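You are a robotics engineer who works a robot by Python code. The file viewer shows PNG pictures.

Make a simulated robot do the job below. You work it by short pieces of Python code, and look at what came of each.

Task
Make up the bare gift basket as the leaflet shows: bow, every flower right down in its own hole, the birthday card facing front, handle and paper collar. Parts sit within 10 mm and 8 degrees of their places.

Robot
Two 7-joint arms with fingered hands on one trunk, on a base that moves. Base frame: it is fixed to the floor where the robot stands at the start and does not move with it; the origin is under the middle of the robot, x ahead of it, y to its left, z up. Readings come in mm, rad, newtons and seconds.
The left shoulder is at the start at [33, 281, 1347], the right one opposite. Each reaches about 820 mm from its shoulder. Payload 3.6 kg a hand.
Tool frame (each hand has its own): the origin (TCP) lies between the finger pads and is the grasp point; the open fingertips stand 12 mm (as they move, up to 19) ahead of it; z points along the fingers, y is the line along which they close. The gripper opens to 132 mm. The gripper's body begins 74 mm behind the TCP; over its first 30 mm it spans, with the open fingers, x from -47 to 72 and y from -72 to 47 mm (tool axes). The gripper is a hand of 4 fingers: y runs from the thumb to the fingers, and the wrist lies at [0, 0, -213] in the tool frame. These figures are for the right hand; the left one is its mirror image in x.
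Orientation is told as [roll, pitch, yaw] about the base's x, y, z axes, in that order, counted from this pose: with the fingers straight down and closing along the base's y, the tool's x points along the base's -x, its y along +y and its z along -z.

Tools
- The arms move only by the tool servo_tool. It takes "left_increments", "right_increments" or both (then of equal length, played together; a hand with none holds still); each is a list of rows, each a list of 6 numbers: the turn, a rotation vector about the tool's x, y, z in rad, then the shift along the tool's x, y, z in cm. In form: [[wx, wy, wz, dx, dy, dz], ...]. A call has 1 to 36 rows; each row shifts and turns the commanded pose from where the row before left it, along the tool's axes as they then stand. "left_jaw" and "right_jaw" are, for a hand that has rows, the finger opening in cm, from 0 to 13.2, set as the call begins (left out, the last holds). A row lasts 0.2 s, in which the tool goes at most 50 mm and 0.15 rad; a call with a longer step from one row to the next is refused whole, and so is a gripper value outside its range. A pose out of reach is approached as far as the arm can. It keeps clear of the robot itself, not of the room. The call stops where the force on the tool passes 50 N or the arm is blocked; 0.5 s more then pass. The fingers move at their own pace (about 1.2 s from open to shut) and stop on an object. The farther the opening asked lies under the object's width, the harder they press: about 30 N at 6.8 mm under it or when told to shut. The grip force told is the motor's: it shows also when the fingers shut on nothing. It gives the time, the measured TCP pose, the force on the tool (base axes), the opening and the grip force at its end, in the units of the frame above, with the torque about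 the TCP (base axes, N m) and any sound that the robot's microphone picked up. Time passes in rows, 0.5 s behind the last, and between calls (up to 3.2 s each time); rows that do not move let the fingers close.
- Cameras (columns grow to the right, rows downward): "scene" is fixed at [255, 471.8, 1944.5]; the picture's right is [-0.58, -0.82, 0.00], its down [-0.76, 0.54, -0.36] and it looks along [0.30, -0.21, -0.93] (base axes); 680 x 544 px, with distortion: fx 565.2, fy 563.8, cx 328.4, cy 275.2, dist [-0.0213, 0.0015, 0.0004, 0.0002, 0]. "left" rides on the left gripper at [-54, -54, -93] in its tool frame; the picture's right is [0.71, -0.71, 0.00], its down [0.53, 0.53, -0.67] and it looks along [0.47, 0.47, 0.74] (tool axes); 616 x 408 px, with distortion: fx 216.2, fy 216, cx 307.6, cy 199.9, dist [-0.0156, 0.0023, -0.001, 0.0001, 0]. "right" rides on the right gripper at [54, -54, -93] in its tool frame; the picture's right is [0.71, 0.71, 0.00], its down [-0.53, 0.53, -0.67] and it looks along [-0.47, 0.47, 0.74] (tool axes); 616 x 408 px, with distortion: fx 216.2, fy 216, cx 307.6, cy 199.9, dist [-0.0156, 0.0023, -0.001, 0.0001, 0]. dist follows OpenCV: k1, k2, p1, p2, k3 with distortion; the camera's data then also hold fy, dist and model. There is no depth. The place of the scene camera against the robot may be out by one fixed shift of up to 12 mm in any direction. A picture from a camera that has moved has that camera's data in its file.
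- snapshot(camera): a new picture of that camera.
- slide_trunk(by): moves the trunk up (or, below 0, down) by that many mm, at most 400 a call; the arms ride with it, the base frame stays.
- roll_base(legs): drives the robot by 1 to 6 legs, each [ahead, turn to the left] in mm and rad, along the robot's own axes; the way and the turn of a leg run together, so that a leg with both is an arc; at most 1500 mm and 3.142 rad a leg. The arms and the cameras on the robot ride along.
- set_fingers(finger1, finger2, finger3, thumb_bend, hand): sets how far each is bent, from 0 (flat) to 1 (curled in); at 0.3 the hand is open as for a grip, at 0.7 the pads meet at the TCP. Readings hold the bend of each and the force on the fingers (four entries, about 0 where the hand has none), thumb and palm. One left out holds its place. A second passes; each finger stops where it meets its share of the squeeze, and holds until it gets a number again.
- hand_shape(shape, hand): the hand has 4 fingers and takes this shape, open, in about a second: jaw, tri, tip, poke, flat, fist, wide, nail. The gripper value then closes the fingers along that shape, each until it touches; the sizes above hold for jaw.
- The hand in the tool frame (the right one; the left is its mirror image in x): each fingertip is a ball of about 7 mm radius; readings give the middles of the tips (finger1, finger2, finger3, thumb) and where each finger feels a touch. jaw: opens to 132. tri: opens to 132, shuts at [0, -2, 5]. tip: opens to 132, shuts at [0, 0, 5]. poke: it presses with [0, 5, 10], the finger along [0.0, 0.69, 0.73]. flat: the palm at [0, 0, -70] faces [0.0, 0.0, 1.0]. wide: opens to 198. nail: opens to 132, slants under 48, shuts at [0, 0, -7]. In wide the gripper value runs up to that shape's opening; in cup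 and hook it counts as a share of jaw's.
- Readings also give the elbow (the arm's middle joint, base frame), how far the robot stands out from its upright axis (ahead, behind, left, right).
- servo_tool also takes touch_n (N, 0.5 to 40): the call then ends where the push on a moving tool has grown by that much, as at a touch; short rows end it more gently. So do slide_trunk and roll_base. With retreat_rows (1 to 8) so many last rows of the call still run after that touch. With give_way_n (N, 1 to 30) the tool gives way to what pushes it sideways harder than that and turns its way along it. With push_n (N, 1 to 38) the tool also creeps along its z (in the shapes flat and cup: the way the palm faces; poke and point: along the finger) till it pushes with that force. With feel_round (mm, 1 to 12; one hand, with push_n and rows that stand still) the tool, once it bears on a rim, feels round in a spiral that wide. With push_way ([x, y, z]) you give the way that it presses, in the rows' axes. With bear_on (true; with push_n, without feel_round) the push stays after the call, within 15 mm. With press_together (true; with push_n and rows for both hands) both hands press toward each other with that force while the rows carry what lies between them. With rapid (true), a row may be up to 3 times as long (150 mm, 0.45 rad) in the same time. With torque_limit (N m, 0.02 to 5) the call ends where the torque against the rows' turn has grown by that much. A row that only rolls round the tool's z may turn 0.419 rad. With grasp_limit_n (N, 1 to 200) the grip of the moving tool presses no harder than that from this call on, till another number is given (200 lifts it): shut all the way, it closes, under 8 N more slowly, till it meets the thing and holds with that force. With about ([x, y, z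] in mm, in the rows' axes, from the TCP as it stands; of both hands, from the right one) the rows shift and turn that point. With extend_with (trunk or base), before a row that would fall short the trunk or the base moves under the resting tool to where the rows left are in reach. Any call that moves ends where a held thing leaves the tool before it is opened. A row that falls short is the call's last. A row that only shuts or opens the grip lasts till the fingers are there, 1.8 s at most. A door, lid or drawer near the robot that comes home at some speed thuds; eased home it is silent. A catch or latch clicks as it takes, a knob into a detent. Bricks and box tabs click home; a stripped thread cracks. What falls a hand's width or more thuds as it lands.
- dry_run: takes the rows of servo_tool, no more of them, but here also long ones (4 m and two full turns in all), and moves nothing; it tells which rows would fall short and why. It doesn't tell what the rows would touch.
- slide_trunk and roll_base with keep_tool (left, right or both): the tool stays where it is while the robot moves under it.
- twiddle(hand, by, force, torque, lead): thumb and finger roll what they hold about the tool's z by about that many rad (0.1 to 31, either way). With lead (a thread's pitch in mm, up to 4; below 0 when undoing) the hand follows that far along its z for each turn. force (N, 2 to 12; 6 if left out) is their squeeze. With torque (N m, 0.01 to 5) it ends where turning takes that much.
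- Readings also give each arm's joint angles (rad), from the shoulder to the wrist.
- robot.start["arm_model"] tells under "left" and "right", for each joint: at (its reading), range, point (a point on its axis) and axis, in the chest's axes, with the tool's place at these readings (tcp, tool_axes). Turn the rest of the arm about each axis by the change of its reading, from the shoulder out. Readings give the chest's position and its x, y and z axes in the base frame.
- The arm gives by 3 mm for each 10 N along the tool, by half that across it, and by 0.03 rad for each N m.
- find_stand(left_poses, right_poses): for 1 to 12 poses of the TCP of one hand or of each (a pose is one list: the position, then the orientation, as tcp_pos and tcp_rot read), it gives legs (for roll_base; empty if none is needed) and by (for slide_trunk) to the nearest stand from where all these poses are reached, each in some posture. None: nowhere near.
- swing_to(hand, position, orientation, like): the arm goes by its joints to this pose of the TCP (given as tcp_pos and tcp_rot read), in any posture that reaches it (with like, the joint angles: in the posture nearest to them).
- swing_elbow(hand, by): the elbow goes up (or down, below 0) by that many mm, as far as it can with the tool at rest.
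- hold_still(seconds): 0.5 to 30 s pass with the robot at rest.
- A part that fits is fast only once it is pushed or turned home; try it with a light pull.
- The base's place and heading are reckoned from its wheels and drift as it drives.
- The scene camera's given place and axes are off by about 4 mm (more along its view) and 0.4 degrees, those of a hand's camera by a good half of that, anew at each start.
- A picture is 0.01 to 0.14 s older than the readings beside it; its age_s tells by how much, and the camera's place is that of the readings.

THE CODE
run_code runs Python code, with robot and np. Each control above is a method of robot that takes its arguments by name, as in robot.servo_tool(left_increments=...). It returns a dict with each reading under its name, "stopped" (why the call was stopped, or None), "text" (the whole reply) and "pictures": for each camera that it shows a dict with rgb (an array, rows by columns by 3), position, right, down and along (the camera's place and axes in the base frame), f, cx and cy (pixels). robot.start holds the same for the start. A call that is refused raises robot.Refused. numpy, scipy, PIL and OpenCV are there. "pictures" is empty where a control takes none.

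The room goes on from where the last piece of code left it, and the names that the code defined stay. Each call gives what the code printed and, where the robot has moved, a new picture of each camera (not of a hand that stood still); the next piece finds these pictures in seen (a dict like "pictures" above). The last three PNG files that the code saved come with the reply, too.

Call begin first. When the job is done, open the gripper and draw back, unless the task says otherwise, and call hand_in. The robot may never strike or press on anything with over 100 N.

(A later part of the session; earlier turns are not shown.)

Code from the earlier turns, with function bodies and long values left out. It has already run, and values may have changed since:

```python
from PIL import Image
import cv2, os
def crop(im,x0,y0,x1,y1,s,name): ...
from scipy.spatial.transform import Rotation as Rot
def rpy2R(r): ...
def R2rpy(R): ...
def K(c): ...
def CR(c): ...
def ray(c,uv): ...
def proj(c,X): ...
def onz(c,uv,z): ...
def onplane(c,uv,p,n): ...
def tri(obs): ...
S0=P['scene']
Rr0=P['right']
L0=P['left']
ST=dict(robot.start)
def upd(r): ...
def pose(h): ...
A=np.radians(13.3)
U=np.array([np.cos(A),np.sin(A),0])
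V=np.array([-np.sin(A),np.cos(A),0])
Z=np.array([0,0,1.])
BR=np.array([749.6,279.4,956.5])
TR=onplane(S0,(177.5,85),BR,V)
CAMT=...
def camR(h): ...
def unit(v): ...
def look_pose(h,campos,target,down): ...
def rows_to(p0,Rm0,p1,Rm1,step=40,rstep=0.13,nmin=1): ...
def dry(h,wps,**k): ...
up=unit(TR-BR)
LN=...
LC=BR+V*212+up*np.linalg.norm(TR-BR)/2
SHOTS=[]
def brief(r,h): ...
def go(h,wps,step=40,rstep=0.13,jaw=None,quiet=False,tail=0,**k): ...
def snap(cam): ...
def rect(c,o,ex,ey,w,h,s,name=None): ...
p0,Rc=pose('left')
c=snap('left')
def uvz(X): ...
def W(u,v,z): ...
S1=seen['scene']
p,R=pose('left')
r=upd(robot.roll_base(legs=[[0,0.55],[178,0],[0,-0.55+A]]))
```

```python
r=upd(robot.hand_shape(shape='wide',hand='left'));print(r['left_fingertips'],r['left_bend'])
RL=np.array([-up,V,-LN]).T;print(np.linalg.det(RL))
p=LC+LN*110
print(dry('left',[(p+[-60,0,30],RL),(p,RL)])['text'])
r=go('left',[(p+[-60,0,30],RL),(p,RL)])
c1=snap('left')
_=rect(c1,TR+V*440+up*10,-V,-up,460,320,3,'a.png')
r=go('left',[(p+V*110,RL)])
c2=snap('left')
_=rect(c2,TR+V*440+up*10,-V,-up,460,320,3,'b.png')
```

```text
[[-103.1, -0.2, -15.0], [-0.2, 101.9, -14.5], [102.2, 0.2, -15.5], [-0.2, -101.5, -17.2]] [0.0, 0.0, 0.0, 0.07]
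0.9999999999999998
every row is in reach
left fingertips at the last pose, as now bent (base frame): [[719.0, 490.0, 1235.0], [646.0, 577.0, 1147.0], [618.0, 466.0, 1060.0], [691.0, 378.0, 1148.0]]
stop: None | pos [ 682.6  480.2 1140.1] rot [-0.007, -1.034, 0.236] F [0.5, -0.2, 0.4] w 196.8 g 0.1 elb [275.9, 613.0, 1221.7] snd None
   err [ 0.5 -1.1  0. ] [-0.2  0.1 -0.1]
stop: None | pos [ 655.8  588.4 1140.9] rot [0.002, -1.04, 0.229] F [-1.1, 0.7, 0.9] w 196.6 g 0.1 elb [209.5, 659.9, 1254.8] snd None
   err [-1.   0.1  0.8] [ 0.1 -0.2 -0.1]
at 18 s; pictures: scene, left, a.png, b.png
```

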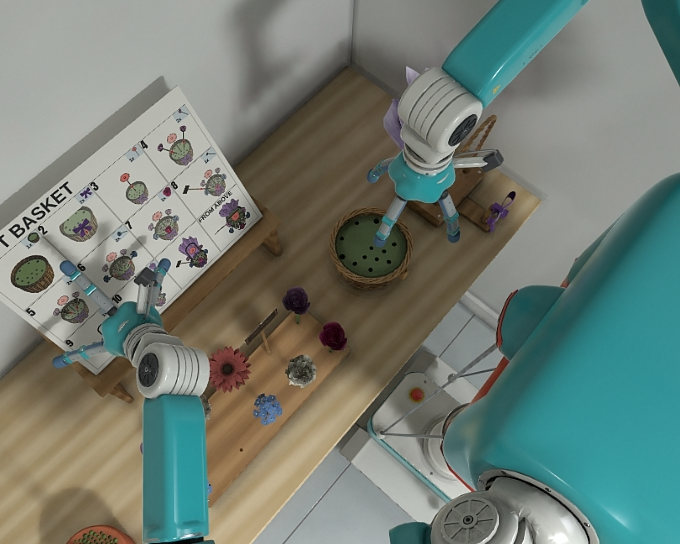

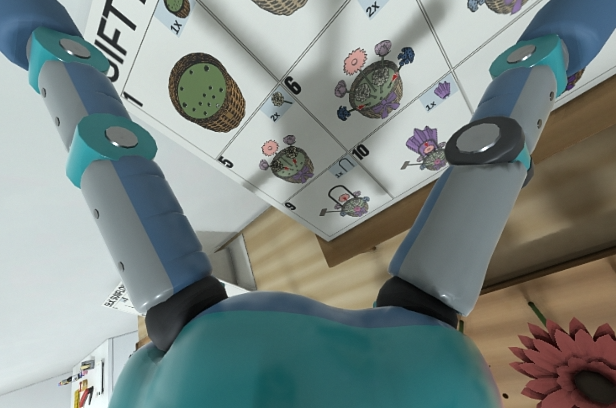

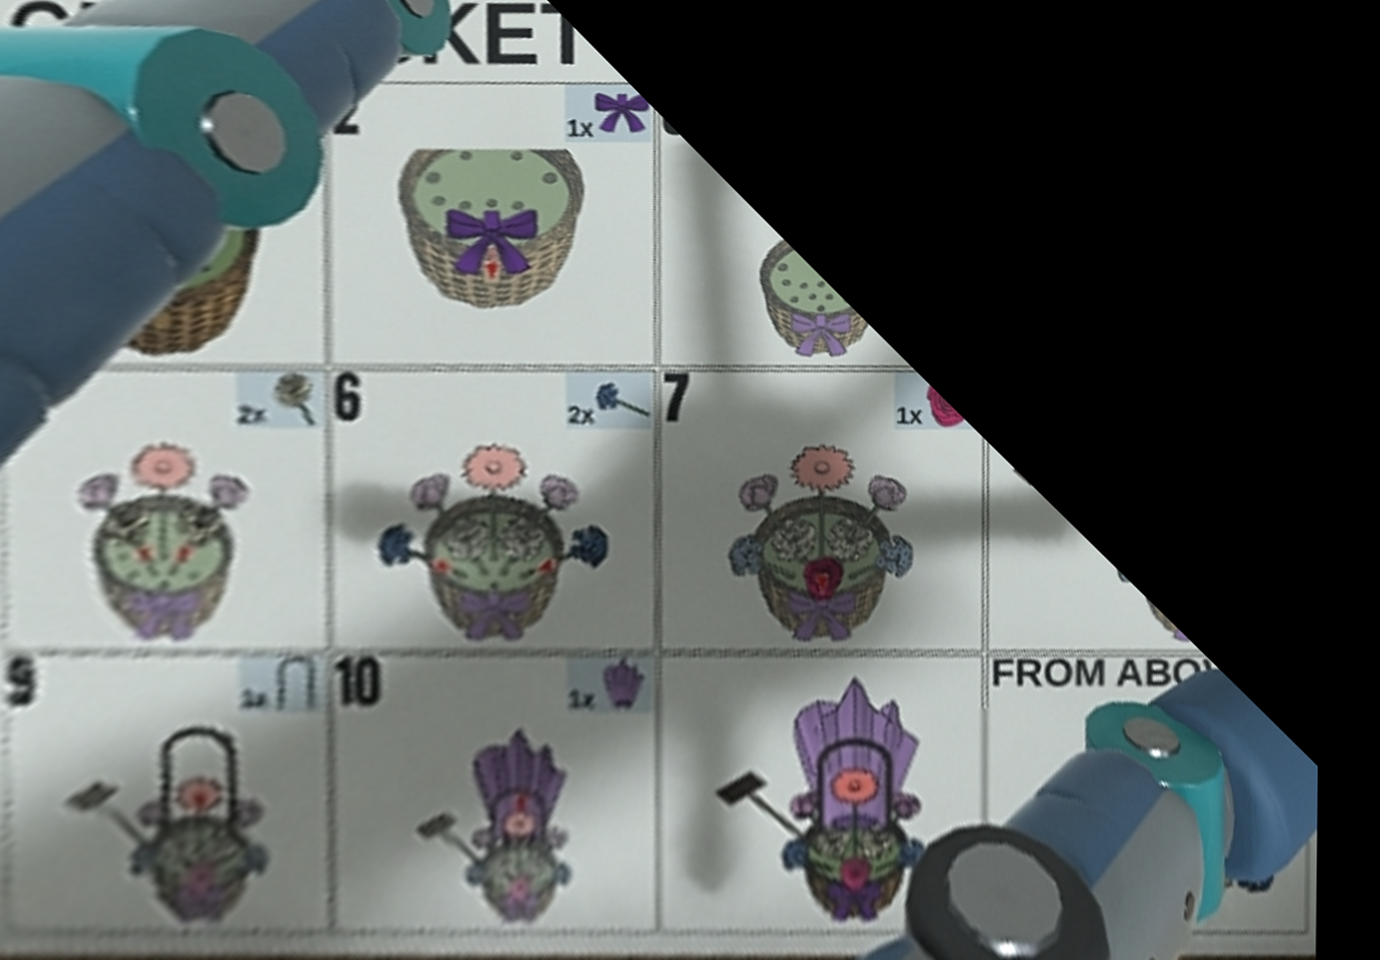

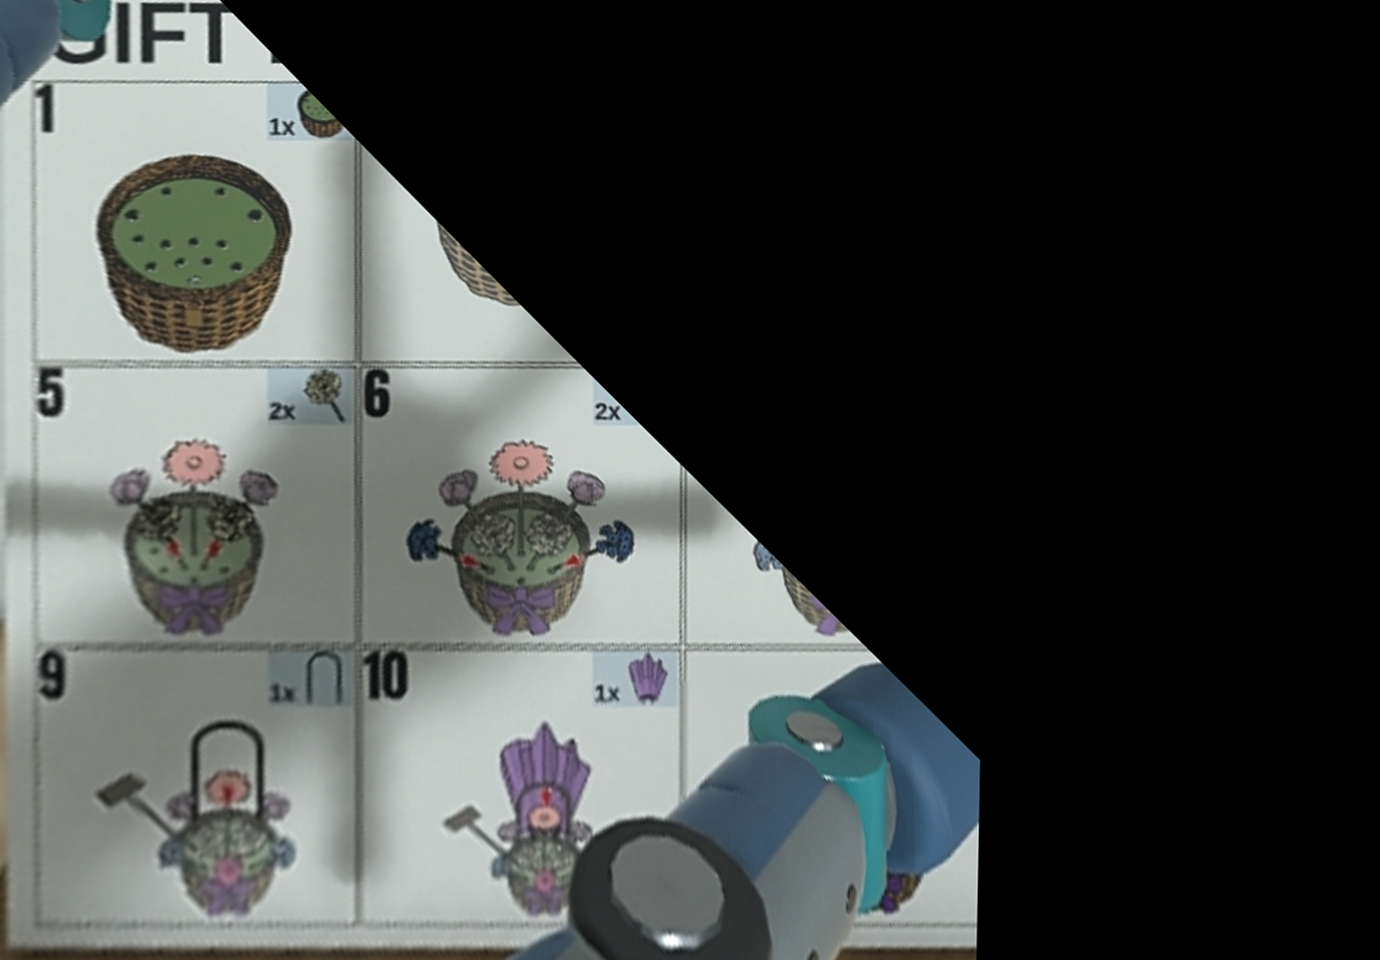

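```python
o0=TR+V*440+up*10
def rp(x,y): return o0-V*x/3-up*y/3
pairs=[((328,368),(358,364)),((657,368),(683,365)),((330,653),(357,647)),((657,653),(683,647)),((4,653),(34,647)),((331,931),(357,925))]
G=[]
for a,b in pairs:
    X,e=tri([(c1,proj(c1,rp(*a))[0]),(c2,proj(c2,rp(*b))[0])]);G.append(X);print(X,e,(X-BR)@LN,(X-BR)@V,(X-BR)@up)
off=np.mean([(X-BR)@LN for X in G])
g0=G[2]-LN*((G[2]-BR)@LN-off)   # grid corner between cols 0/1, rows 1/2
def pc(row,col): return g0-V*(col-0.5)*100.5+up*(1.5-row)*86.5
PAN={}
for row,col in [(1,0),(0,0),(0,1),(1,1),(1,2),(0,2),(0,3),(1,3)]:
    p=pc(row,col)+LN*22+V*15-up*(12 if row==0 else 0)
    r=go('left',[(p,RL)],step=30,quiet=True,tail=1)
    if r['stopped']: print(r['text']);break
    print(row,col,pose('left')[0]-p,r['left_elbow'])
    c=snap('left');PAN[(row,col)]=c
def pan(row,col,s=7): return rect(PAN[(row,col)],pc(row,col)+V*52+up*45,-V,-up,104,90,s)
Image.fromarray(np.vstack([np.hstack([pan(0,0),pan(0,1)]),np.hstack([pan(0,2),pan(0,3)])])).save('a.png')
Image.fromarray(np.vstack([np.hstack([pan(1,0),pan(1,1)]),np.hstack([pan(1,2),pan(1,3)])])).save('b.png')
```

```text
[ 754.9  605.9 1124.9] [0.6 0.6] 16.598946742965836 316.50039755593235 185.79198688216832
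[ 779.4  508.8 1123.6] [0.5 0.5] 14.660868740431681 216.41853261008788 185.47996161172557
[ 712.8  596.9 1047.9] [0.8 0.8] 14.437287335903747 317.435090985379 97.66185818079433
[ 736.   498.5 1048.1] [0.8 0.8] 14.669076480769586 216.3125386966073 97.7884199103155
[ 689.5  693.7 1048.7] [0.8 0.8] 15.261080877825691 417.0432810740812 98.11160788608366
[670.4 587.1 972.9] [0.7 0.7] 13.773319500653113 317.62379124367845 10.899999029971099
1 0 [-0.3  1.9 -1. ] [235.5, 645.9, 1248.6]
0 0 [-0.3 -1.3 -0.2] [267.6, 638.8, 1287.8]
0 1 [1.7 1.5 1.4] [305.5, 613.2, 1272.8]
1 1 [-0.1 -0.5 -0.5] [272.6, 618.5, 1230.4]
1 2 [-0.9 -0.9 -1. ] [334.0, 589.1, 1270.5]
0 2 [ 0.  -0.2 -1.6] [354.1, 576.6, 1304.9]
0 3 [-2.   1.6  3.4] [397.2, 511.8, 1303.5]
1 3 [ 1.3 -1.2 -0.7] [385.3, 518.3, 1275.3]
at 29 s; pictures: scene, left, a.png, b.png
```

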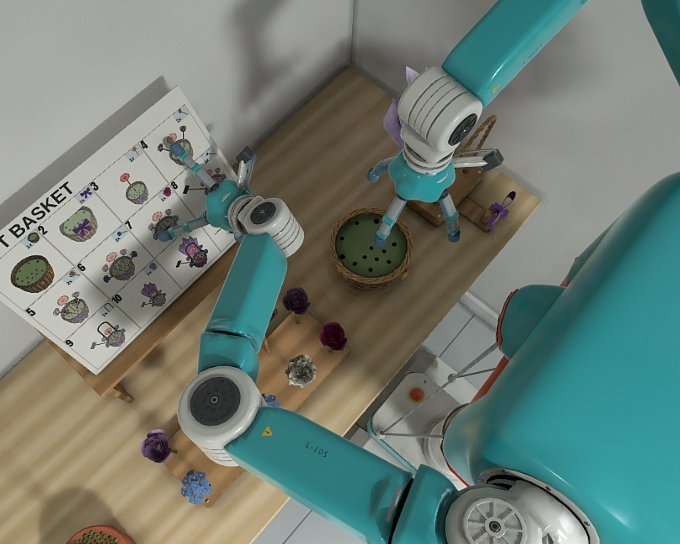

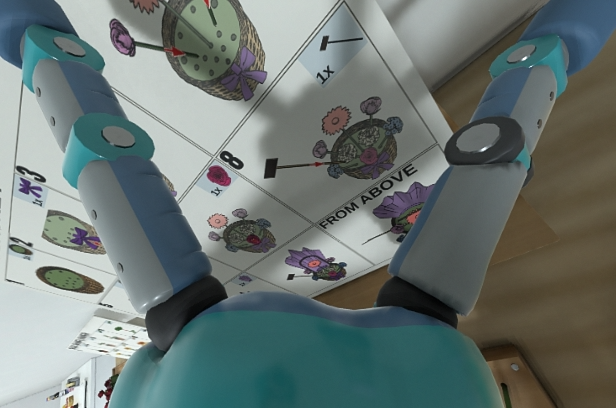

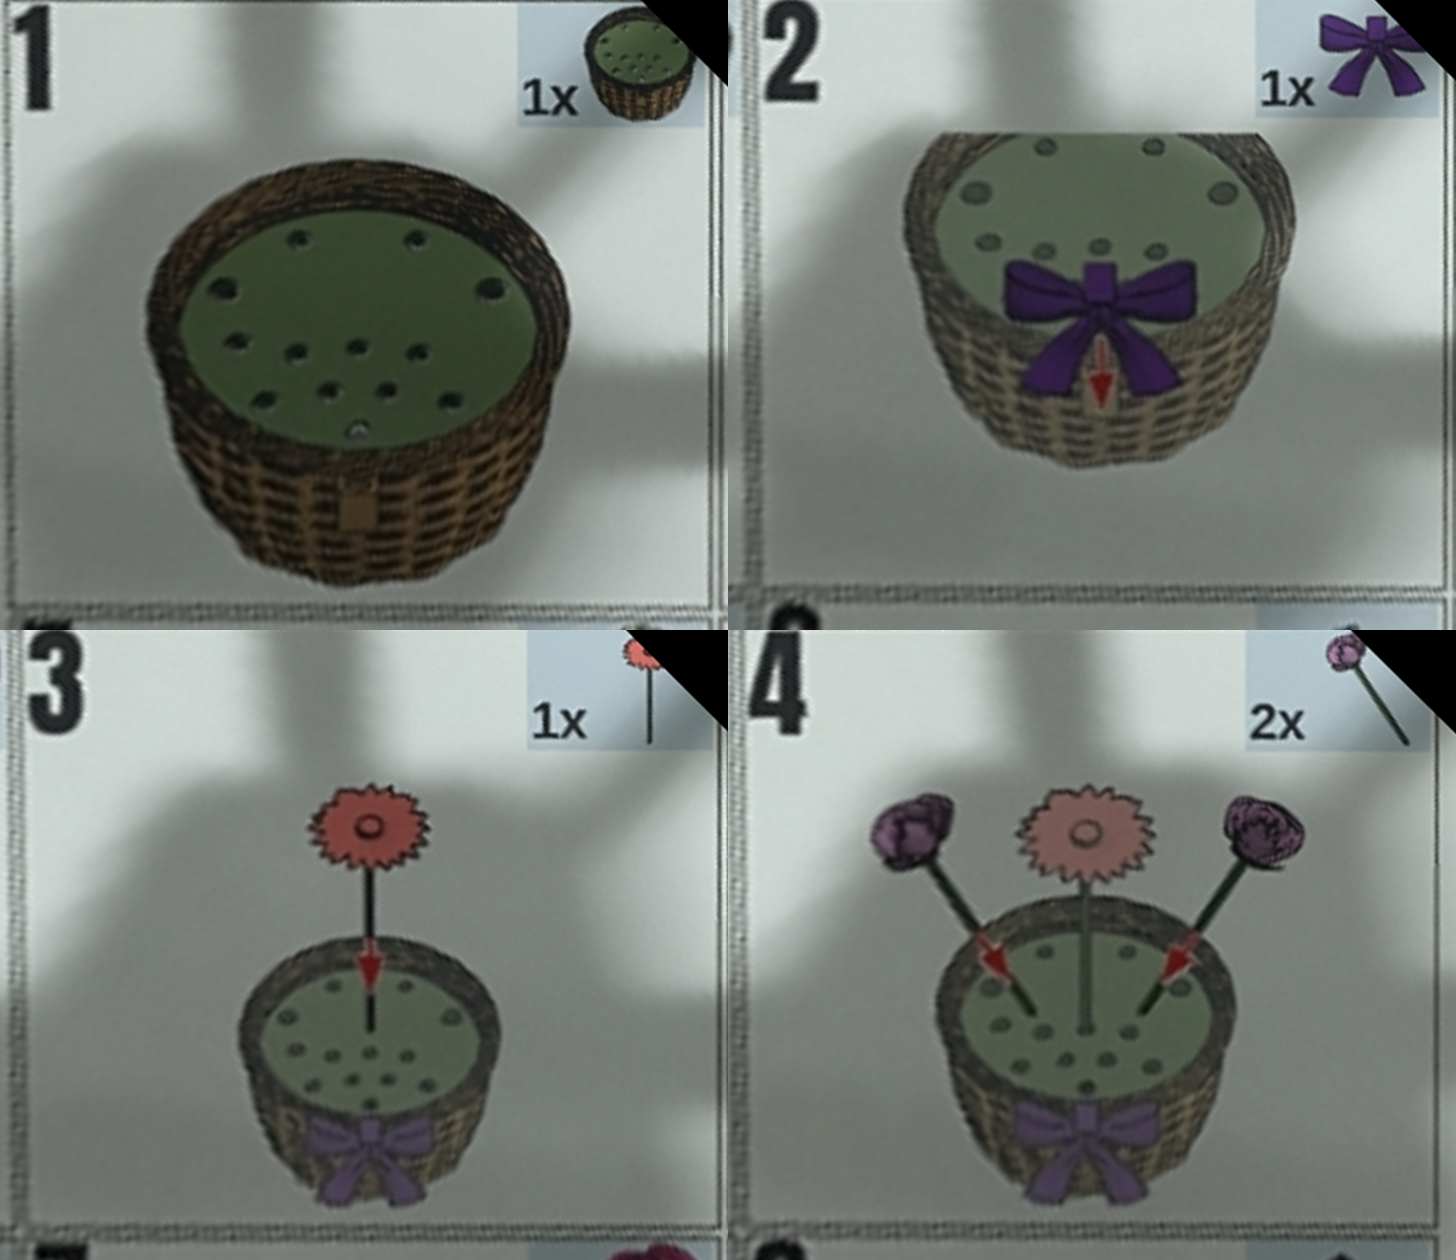

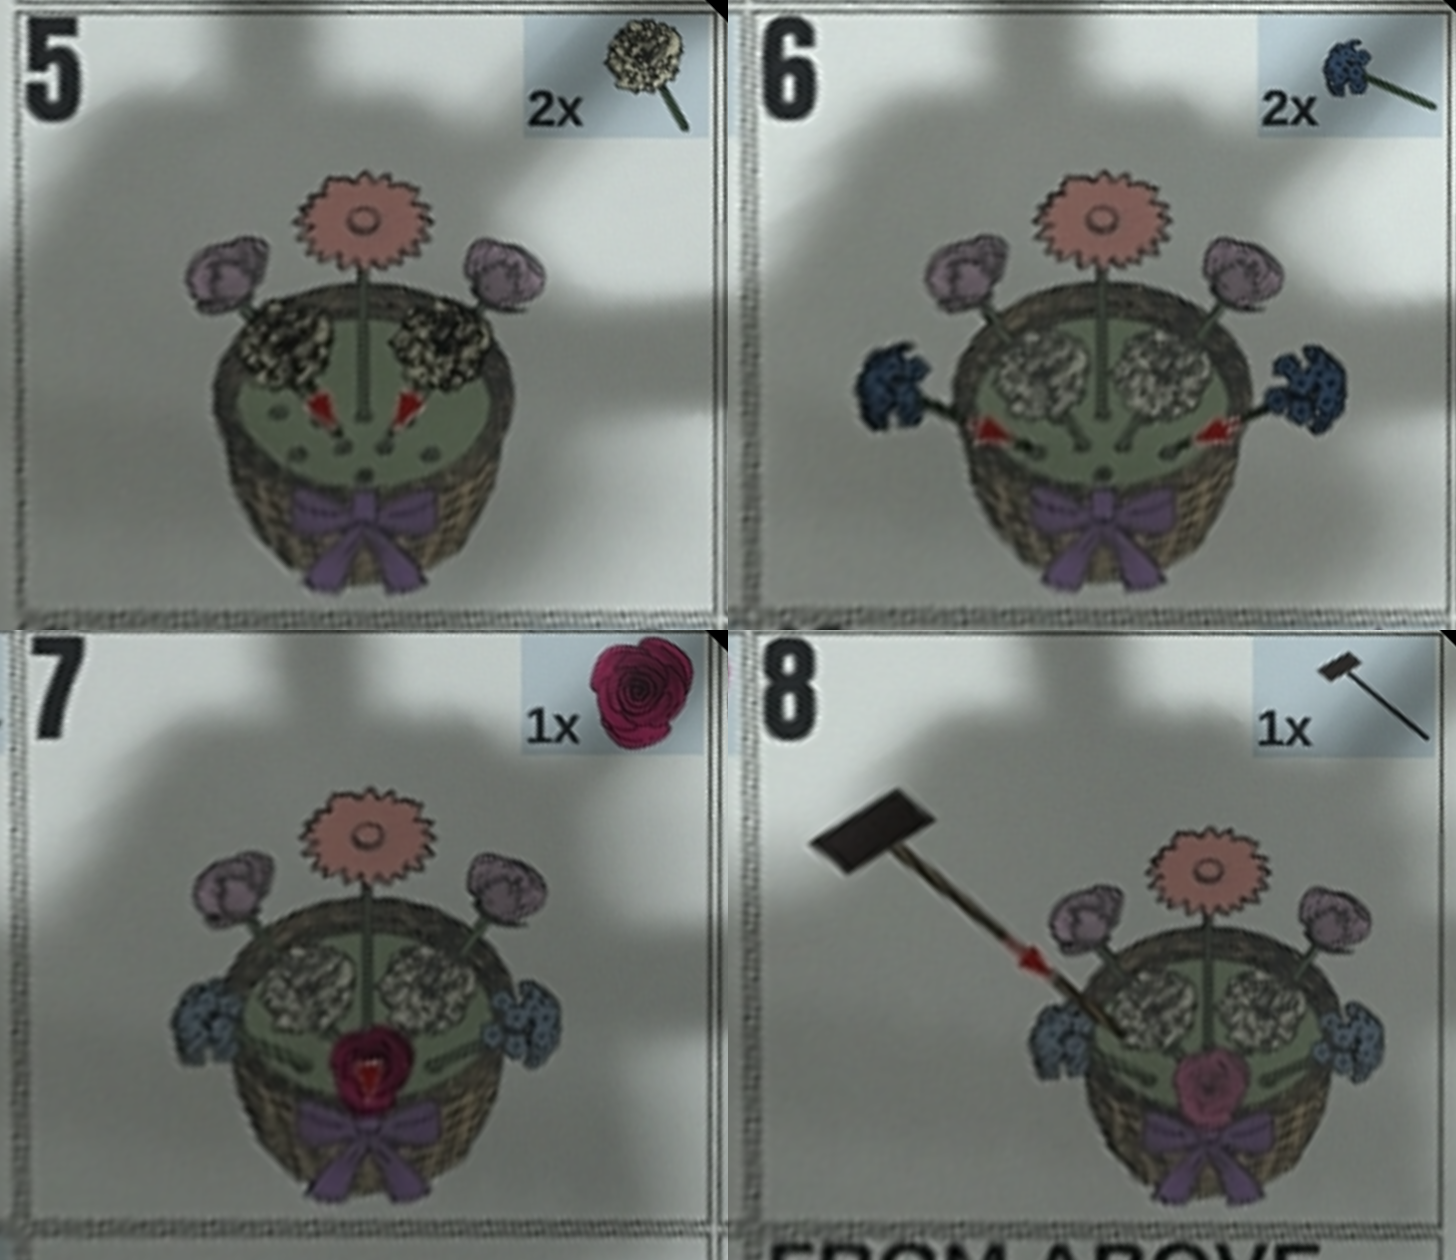

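```python
S2=seen['scene']
print('shelf',uvz(onz(S2,(282,222),956)),uvz(onz(S2,(103,397),956)),uvz(BR))
crop(S2['rgb'],120,270,400,520,4,'c.png')
print('card',tri([(S0,(247,342.5)),(L0,(28,5))]))
print(uvz(onz(S0,(261,327),1000)),uvz(onz(S0,(269,353),805)))
```

```text
shelf [751.9  87.8 956. ] [754.4 541.5 956. ] [793.8  99.5 956.5]
card (array([ 532.5,  442.9, 1021. ]), array([5.1, 5.1]))
[ 623.1  274.2 1000. ] [627.4 277.3 805. ]
at 29 s; pictures: c.png
```

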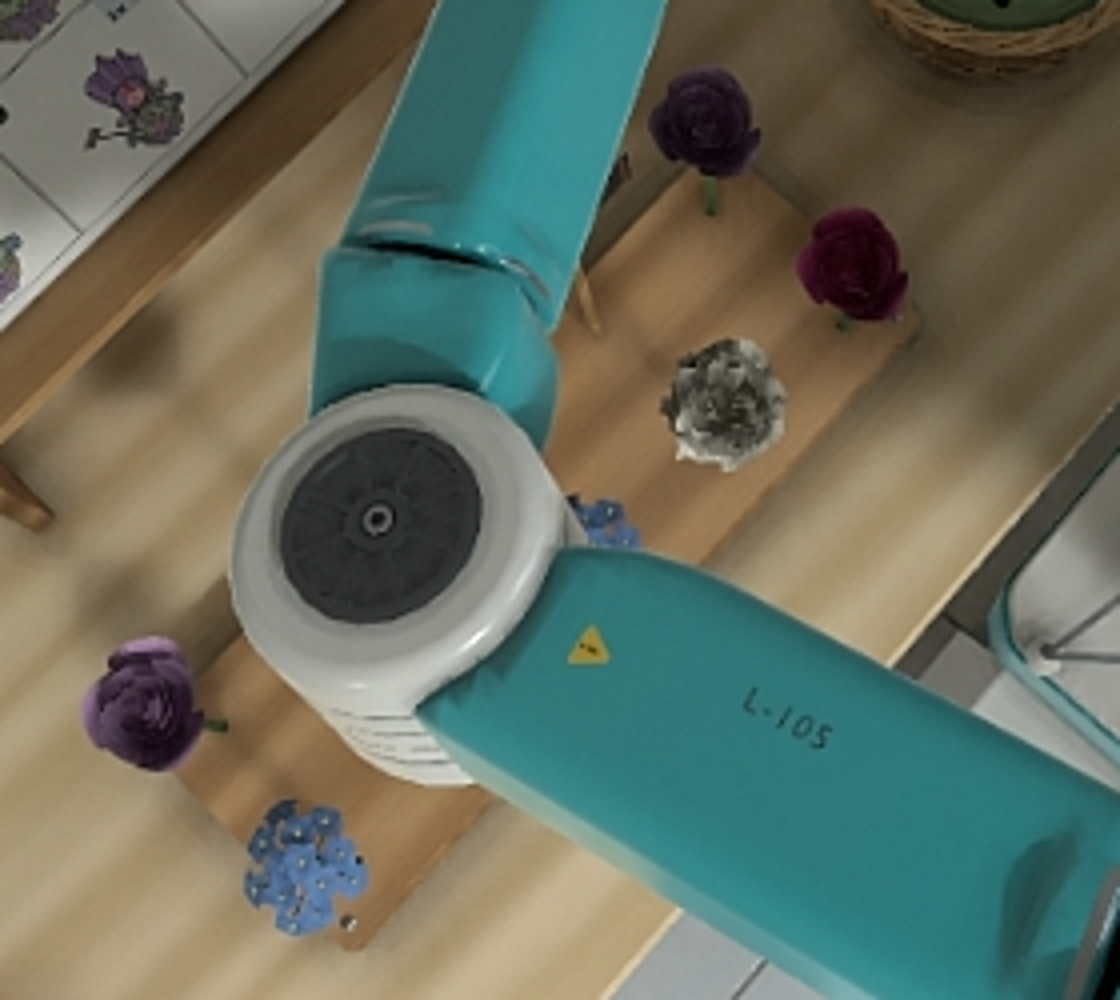

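```python
for row,col in [(2,3),(2,2),(2,1),(2,0)]:
    p=pc(row,col)+LN*48+V*5+up*8
    wp=[(p,RL)]
    if col==3: wp=[(pc(1,3)+LN*55,RL)]+wp
    r=go('left',wp,step=25,quiet=True,tail=1)
    if r['stopped']: print(r['text']);break
    print(row,col,pose('left')[0]-p,r['left_elbow'])
    c=snap('left');PAN[(row,col)]=c
r=go('left',[(pose('left')[0]+LN*100+Z*60,RL)])
Image.fromarray(np.vstack([np.hstack([pan(2,0),pan(2,1)]),np.hstack([pan(2,2),pan(2,3)])])).save('a.png')
Image.fromarray(pan(2,3,12)).save('b.png')
```

```text
2 3 [0.5 0.7 0.9] [403.9, 497.0, 1325.6]
2 2 [  5.1 -25.    1.4] [423.2, 433.7, 1419.7]
2 1 [  29.5 -114.8    0.2] [420.2, 435.6, 1420.6]
2 0 [  49.4 -202.9    0.9] [417.3, 444.4, 1422.6]
stop: None | pos [ 607.1  413.8 1154.9] rot [0.009, -1.035, 0.23] F [0.1, -0.5, 0.4] w 196.0 g 0.1 elb [361.4, 515.7, 1505.4] snd None
   err [-0.6 -0.4  0.9] [0.2 0.2 0.3]
at 34 s; pictures: scene, left, a.png, b.png
```

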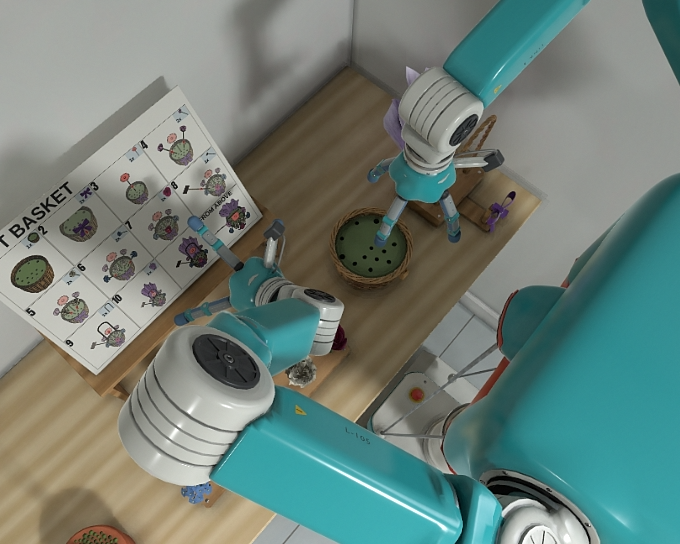

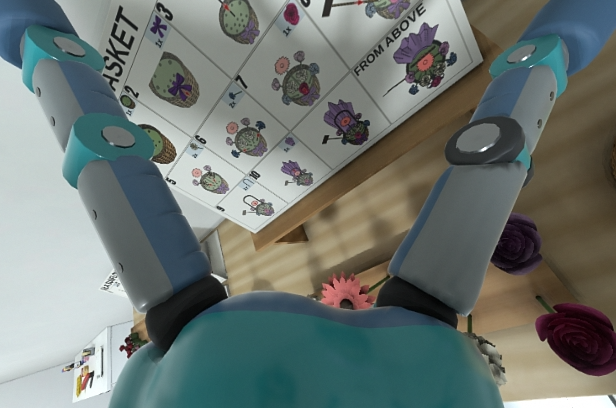

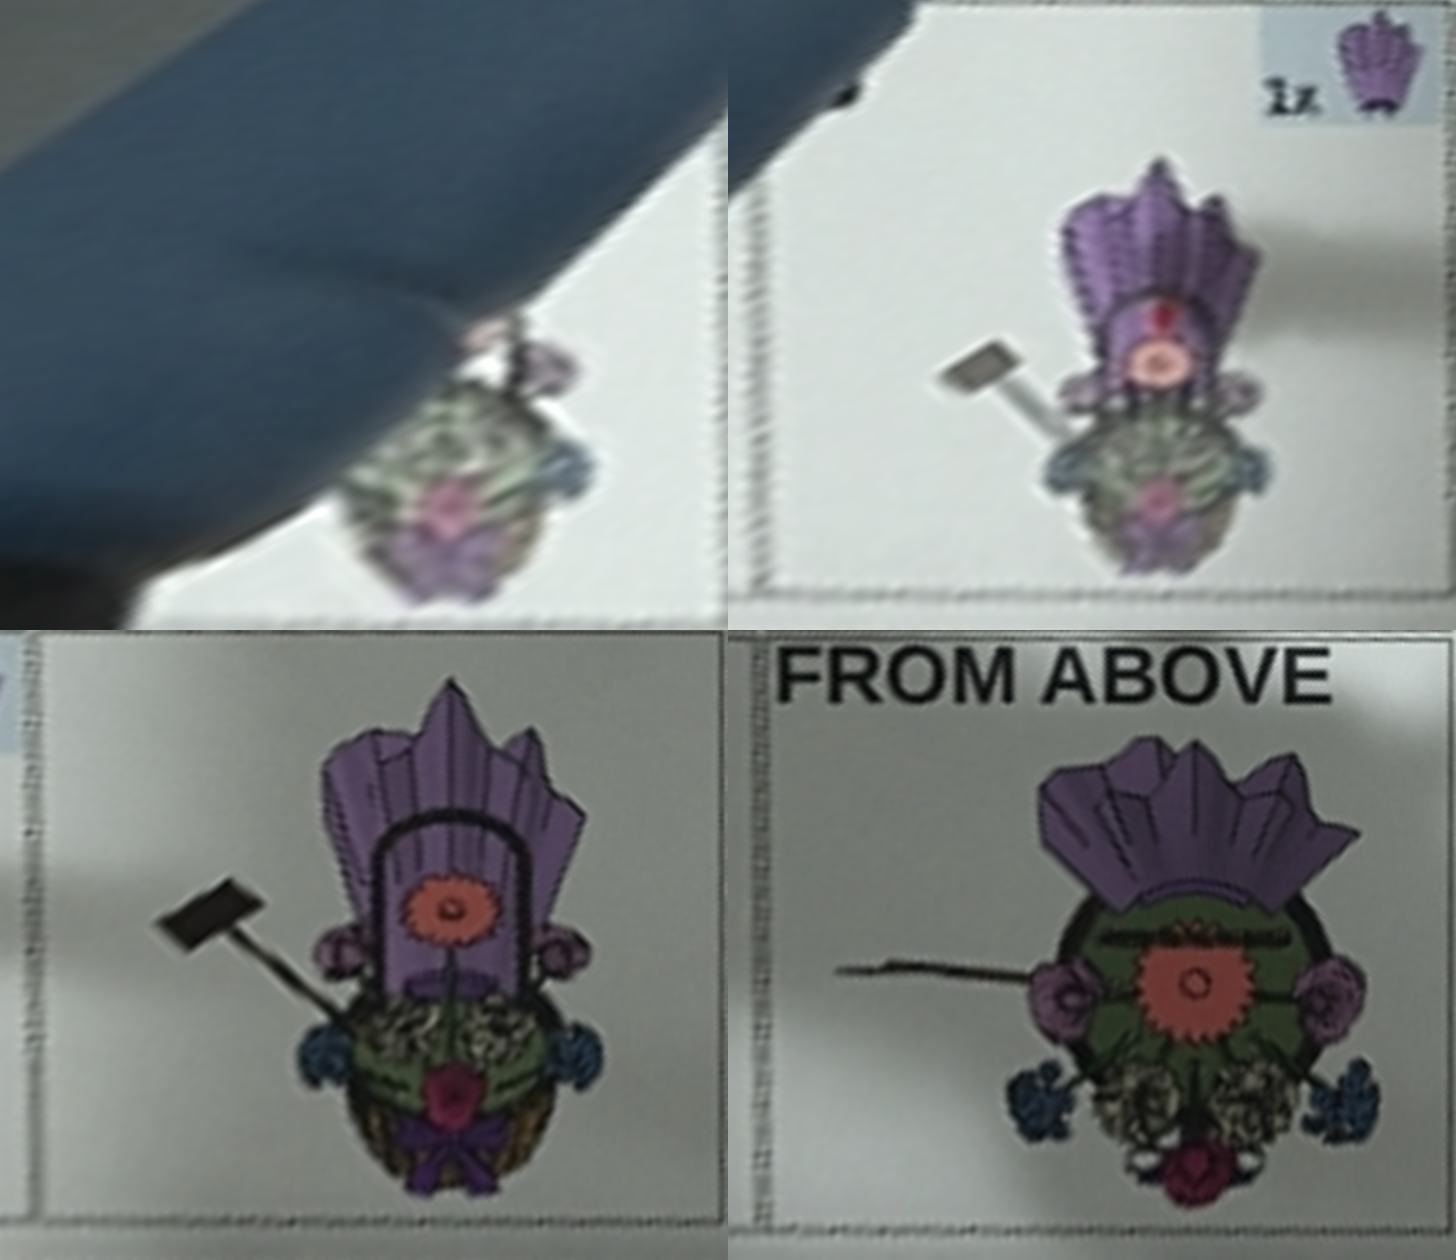

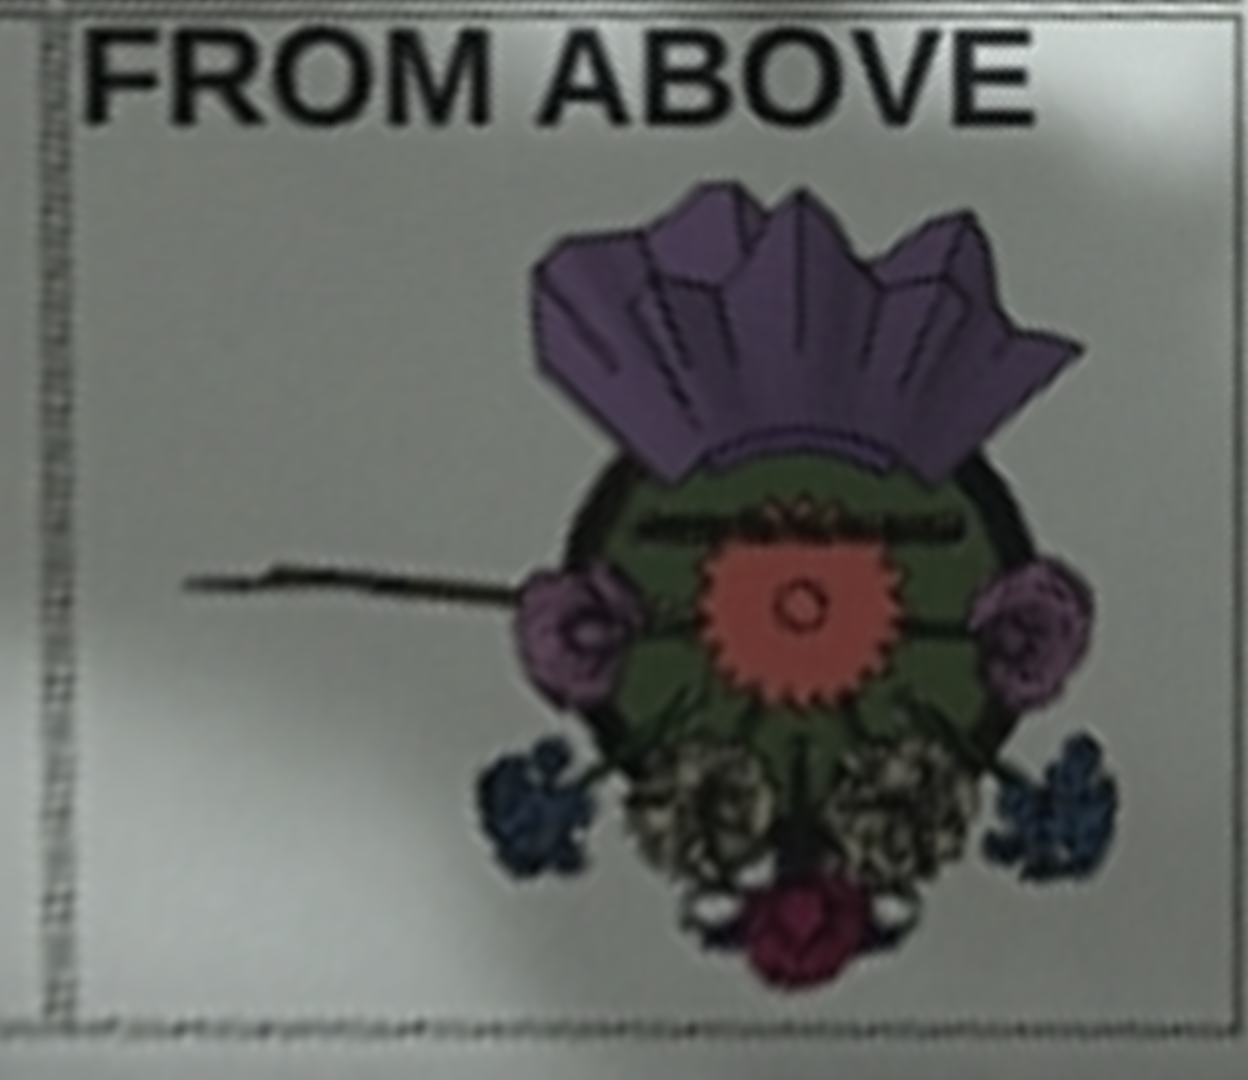

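```python
AM=robot.start['arm_model']
def chest():
    return np.array(ST['chest position'],float),np.array(ST['chest axes'],float).T
def fk(h,q,ch=None,full=False):
    m=AM[h];Rm=np.eye(3);t=np.zeros(3);pts=[];axs=[]
    for i in range(7):
        a=unit(m['axis'][i]);p=np.array(m['point'][i])
        pts.append(Rm@p+t);axs.append(Rm@a)
        Ri=Rot.from_rotvec(a*(q[i]-m['at'][i])).as_matrix()
        t=t+Rm@(p-Ri@p);Rm=Rm@Ri
    cp,cR=ch if ch is not None else chest()
    P_=cR@(Rm@np.array(m['tcp'])+t)+cp;R_=cR@Rm@np.array(m['tool_axes']).T
    if full: return P_,R_,np.array(pts)@cR.T+cp,np.array(axs)@cR.T
    return P_,R_
for h in ['left','right']:
    q=ST[h+'_joint angles'];P_,R_,pts,axs=fk(h,q,full=True)
    print(h,q,P_-pose(h)[0],np.degrees(Rot.from_matrix(R_@pose(h)[1].T).as_rotvec()),pts[3],ST[h+'_elbow'])
print(r['text'])
```

```text
left [2.018, 0.761, -2.361, 2.194, -2.81, 1.122, 0.911] [-0.3 -2.7  2.2] [-0. -0. -0.] [ 360.6  513.8 1505.9] [361.4, 515.7, 1505.4]
right [2.164, 0.632, -1.758, 1.869, -0.986, 1.141, 3.007] [-0.7 -2.7  0.3] [0. 0. 0.] [ 503.5 -123.8 1551.8] [500.8, -122.7, 1548.5]
time_s: 34.4
left_tcp_pos: [607.1, 413.8, 1154.9]
left_tcp_rot: [0.009, -1.035, 0.23]
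left_wrist_force: [0.1, -0.5, 0.4]
left_ft_torque: [0.01, 0.0, 0.03]
left_width: 196.0
left_grasp_force: 0.1
left_shape: wide
left_bend: [0.0, 0.0, 0.0, 0.07]
left_finger forces: [0.1, 0.0, 0.0, 0.0, 0.0, 0.0]
left_fingertips: [[-104.6, 0.3, -17.8], [0.0, 104.2, -18.2], [104.0, -0.1, -18.1], [-0.2, -101.5, -17.2]]
left_joint angles: [2.018, 0.761, -2.361, 2.194, -2.81, 1.122, 0.911]
left_elbow: [361.4, 515.7, 1505.4]
right_tcp_pos: [498.8, 148.3, 1233.1]
right_tcp_rot: [0.0, 0.002, 0.242]
right_wrist_force: [0.1, 0.0, -0.5]
right_ft_torque: [0.01, -0.02, -0.01]
right_width: 131.9
right_grasp_force: 0.0
right_shape: jaw
right_bend: [0.3, 0.3, 0.3, 0.3]
right_finger forces: [0.0, 0.0, 0.0, 0.0, 0.0, 0.0]
right_fingertips: [[71.7, 0.0, 4.3], [-0.6, 71.7, 5.6], [-72.1, 0.4, 4.7], [0.0, -72.9, 4.9]]
right_joint angles: [2.164, 0.632, -1.758, 1.869, -0.986, 1.141, 3.007]
right_elbow: [500.8, -122.7, 1548.5]
left joints allow a turn about the tool's z of: [4.189, -2.967]
trunk travel left (down, up): [-617.0, 58.0]
robot x, y, heading: [146.5, 94.5, 0.245]
stands out: [569.0, 258.0, 427.0, 361.0]
chest position: [149.5, 92.8, 1340.3]
chest axes: [[0.9704, 0.2415, -0.0016], [-0.2415, 0.9704, -0.0001], [0.0016, 0.0005, 1.0]]
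at 34 s; pictures: none, as the robot has not moved
```

```python
LIM={h:np.array(AM[h]['range']) for h in AM}
def ik(h,p,R,q0,ch=None,it=80,cen=0.15):
    q=np.array(q0,float);lo,hi=LIM[h][:,0]+0.03,LIM[h][:,1]-0.03;mid=(lo+hi)/2;hw=(hi-lo)/2
    for i in range(it):
        P_,R_,pts,axs=fk(h,q,ch,True)
        e=np.r_[(p-P_)/300,Rot.from_matrix(R@R_.T).as_rotvec()]
        J=np.vstack([np.cross(axs,P_-pts).T/300,axs.T])
        Ji=J.T@np.linalg.inv(J@J.T+1e-3*np.eye(6))
        x=(q-mid)/hw
        dq=Ji@e+(np.eye(7)-Ji@J)@(-cen*x**5)*(i<it-15)
        n=np.abs(dq).max()
        if n>0.4: dq*=0.4/n
        q=np.clip(q+dq,lo,hi)
        if n<1e-4 : break
    P_,R_=fk(h,q,ch)
    return q,np.linalg.norm(p-P_)+300*np.linalg.norm(Rot.from_matrix(R@R_.T).as_rotvec())
def margin(h,q): return np.minimum(q-LIM[h][:,0],LIM[h][:,1]-q)
def sols(h,p,R,ch=None,n=12,seed=0):
    rng=np.random.default_rng(seed);out=[]
    for i in range(n):
        q0=np.array(ST[h+'_joint angles']) if i==0 else rng.uniform(LIM[h][:,0],LIM[h][:,1])*0.8
        q,e=ik(h,np.array(p,float),R,q0,ch,it=60)
        if e<1.5 and all(np.abs(q-o).max()>0.4 for o in out): out.append(q)
    return out
def show_sols(h,p,R,ch=None,n=12):
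    ss=sols(h,p,R,ch,n)
    for q in ss: print('  ',np.round(q,2).tolist(),'m %.2f'%margin(h,q).min(),'elb',uvz(fk(h,q,ch,True)[2][3]))
    return ss
def mv(h,wps,**k):
    p,R=pose(h);w2=[]
    for p1,R1 in wps:
        R=R if R1 is None else R1;w2.append((np.array(p1,float),R))
    t=dry(h,w2)['text']
    if 'every row is in reach' not in t:
        raise RuntimeError(t.split('\n')[0])
    r=go(h,w2,**k)
    if r['stopped'] and 'touch_n' not in k: raise RuntimeError('stopped: '+str(r['stopped']))
    return r
def Rt(zdir,camdir,h):
    # tool orientation with z along zdir and the camera standing toward camdir
    z=unit(zdir);c=unit(np.array(camdir,float)-z*np.dot(camdir,z));ct=unit([CAMT[h]['p'][0],CAMT[h]['p'][1],0])
    return np.array([c,np.cross(z,c),z]).T@np.array([ct,np.cross(Z,ct),Z])
print(uvz(pose('right')[0]))
upd(robot.hand_shape(shape='wide',hand='right'))
p,R=look_pose('right',W(330,-230,1130),W(540,-300,860),U)
print(uvz(p),R[:,2]);show_sols('right',p,R)
p,R=look_pose('right',W(330,-230,1130),W(540,-300,860),U+V*0.5)
print(uvz(p),R[:,2]);show_sols('right',p,R)
p,R=look_pose('right',W(330,-230,1130),W(540,-300,860),V)
print(uvz(p),R[:,2]);show_sols('right',p,R)
```

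```text
[ 519.5   29.6 1233.1]
[ 398.2 -254.9 1034. ] [-0.  -0.3 -1. ]
[ 398.7 -257.2 1035. ] [ 0.1 -0.5 -0.8]
   [1.54, 0.85, -2.07, 2.46, -1.87, 1.53, -2.35] m 0.05 elb [ 489.6 -359.  1380.9]
   [1.43, 0.9, -1.95, 2.46, 1.25, -1.64, 0.75] m 0.05 elb [ 479.7 -379.2 1356.5]
[ 401.7 -259.1 1037.8] [ 0.5 -0.7 -0.5]
   [-0.53, -0.11, -0.63, 2.34, 1.73, 1.6, 1.16] m 0.17 elb [  56.4 -168.6 1061.8]
   [-0.52, -0.09, -0.64, 2.35, -1.41, -1.62, -1.98] m 0.17 elb [  59.  -174.6 1059.5]
at 35 s; pictures: scene, right
```

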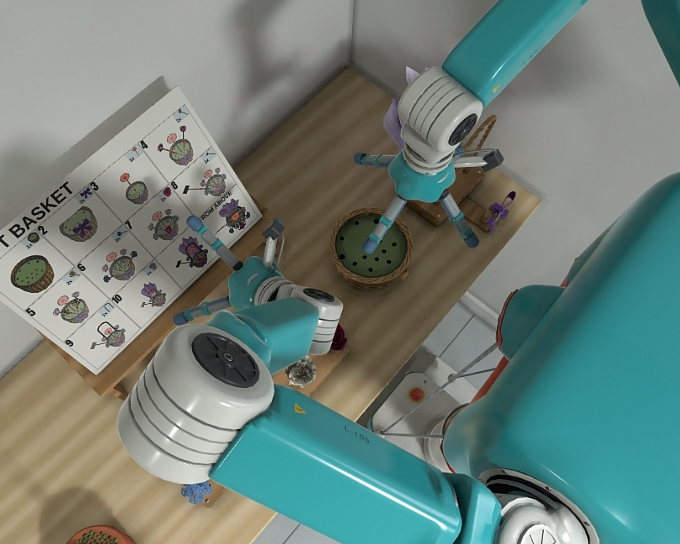

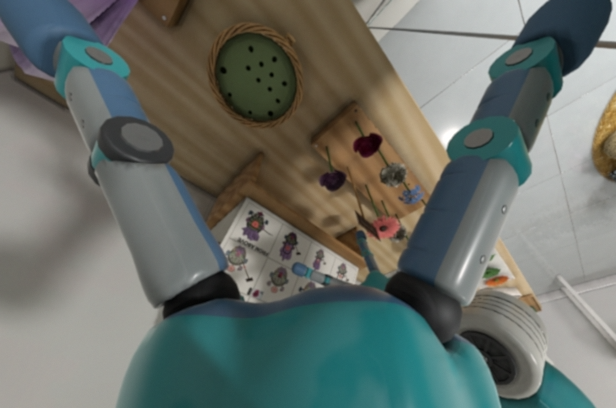

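```python
RK=[]
Rl=Rt(-Z,U-V*0.0,'left')
p=W(560,400,1160)
print(show_sols('left',p,Rl))
print(dry('left',[(p,Rl)])['text'])
r=mv('left',[(p,Rl)]);print(r['left_joint angles'])
RK.append(snap('left'))
```

```text
[1.63, 1.44, -1.67, 2.04, -1.38, 1.29, 0.07] m 0.47 elb [ 356.5  591.7 1448. ]
   [1.12, 1.38, -1.02, 2.03, -1.5, 1.56, 0.11] m 0.44 elb [ 356.9  606.3 1373.3]
   [2.09, -0.32, 2.27, 2.03, 1.44, 1.35, -2.03] m 0.08 elb [ 443.2  141.8 1431.8]
[array([ 1.6,  1.4, -1.7,  2. , -1.4,  1.3,  0.1]), array([ 1.1,  1.4, -1. ,  2. , -1.5,  1.6,  0.1]), array([ 2.1, -0.3,  2.3,  2. ,  1.4,  1.4, -2. ])]
every row is in reach
left fingertips at the last pose, as now bent (base frame): [[509.0, 607.0, 1178.0], [365.0, 573.0, 1178.0], [399.0, 430.0, 1178.0], [540.0, 465.0, 1176.0]]
stop: None | pos [ 452.7  519.2 1159.9] rot [0.001, 0.004, 1.01] F [-0.2, 0.5, 0.1] w 196.0 g 0.1 elb [222.1, 631.4, 1504.3] snd None
   err [-0.3  1.1 -0.1] [-0.2  0.2 -0.4]
[2.032, 1.363, -2.185, 2.035, -1.244, 1.066, 0.002]
at 38 s; pictures: scene, left
```

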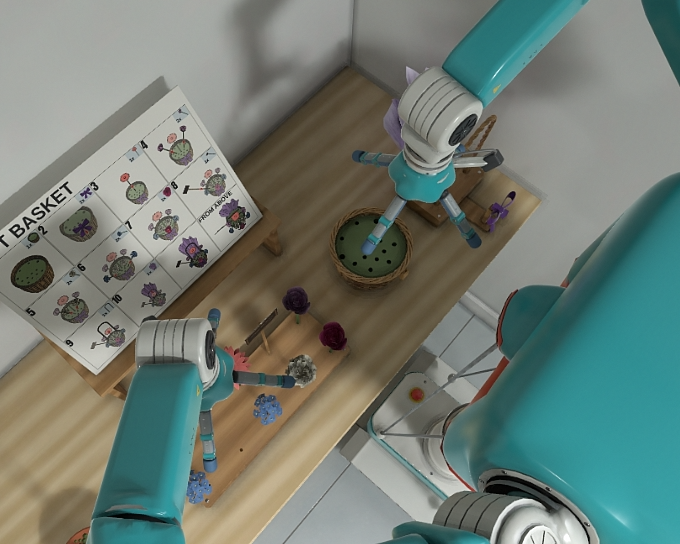

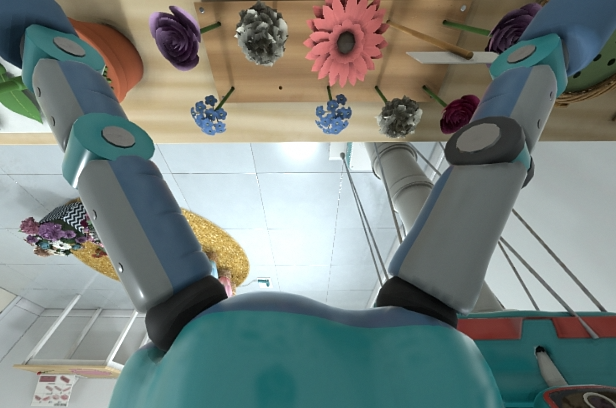

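```python
for p,cd in [(W(570,330,1150),U-V*1.0),(W(500,250,1130),-V),(W(450,400,1090),-V-U),(W(450,300,1090),-V-U*1.5)]:
    try:
        r=mv('left',[(p,Rt(-Z,cd,'left'))],tail=1);print(r['left_joint angles'])
        RK.append(snap('left'))
    except RuntimeError as e: print(e)
def sv(c,name,s=2): Image.fromarray(c['rgb']).resize((c['rgb'].shape[1]*s,c['rgb'].shape[0]*s),Image.BICUBIC).save(name)
for c,n in zip(RK[-3:],'abc'): sv(c,n+'.png')
```

```text
stop: None | pos [ 480.5  452.2 1149.3] rot [0.003, 0.002, 0.235] F [0.7, 0.5, 0.0] w 196.0 g 0.0 elb [275.4, 604.4, 1500.3] snd None
   err [ 1.7 -0.1 -0.7] [0.1 0.2 0.2]
[1.962, 1.173, -2.056, 2.023, -1.258, 1.049, -0.574]
stop: None | pos [ 427.2  357.8 1131.1] rot [0.003, -0.003, -0.548] F [0.5, 0.6, 0.2] w 196.0 g 0.1 elb [318.8, 573.6, 1499.8] snd None
   err [-1.9 -0.5  1.1] [ 0.1 -0.2  0.3]
[1.936, 1.012, -1.963, 2.267, -1.426, 0.988, -0.89]
stop: None | pos [ 349.6  493.8 1089.6] rot [0.001, -0.004, -1.346] F [0.0, -1.2, -0.1] w 196.0 g 0.1 elb [175.5, 663.6, 1464.7] snd None
   err [ 3.7  1.  -0.4] [-0.2 -0.1 -0.4]
[1.85, 1.534, -2.208, 2.426, -1.667, 0.981, -2.019]
stop: None | pos [ 365.9  394.7 1089.4] rot [-0.002, 0.001, -1.529] F [-0.2, -0.2, -0.5] w 196.0 g 0.0 elb [281.5, 616.1, 1468.5] snd None
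   err [-3.  -0.8 -0.6] [0.1 0.1 0.4]
[1.82, 1.169, -2.042, 2.468, -1.691, 0.972, -1.766]
at 45 s; pictures: scene, left, a.png, b.png, c.png
```

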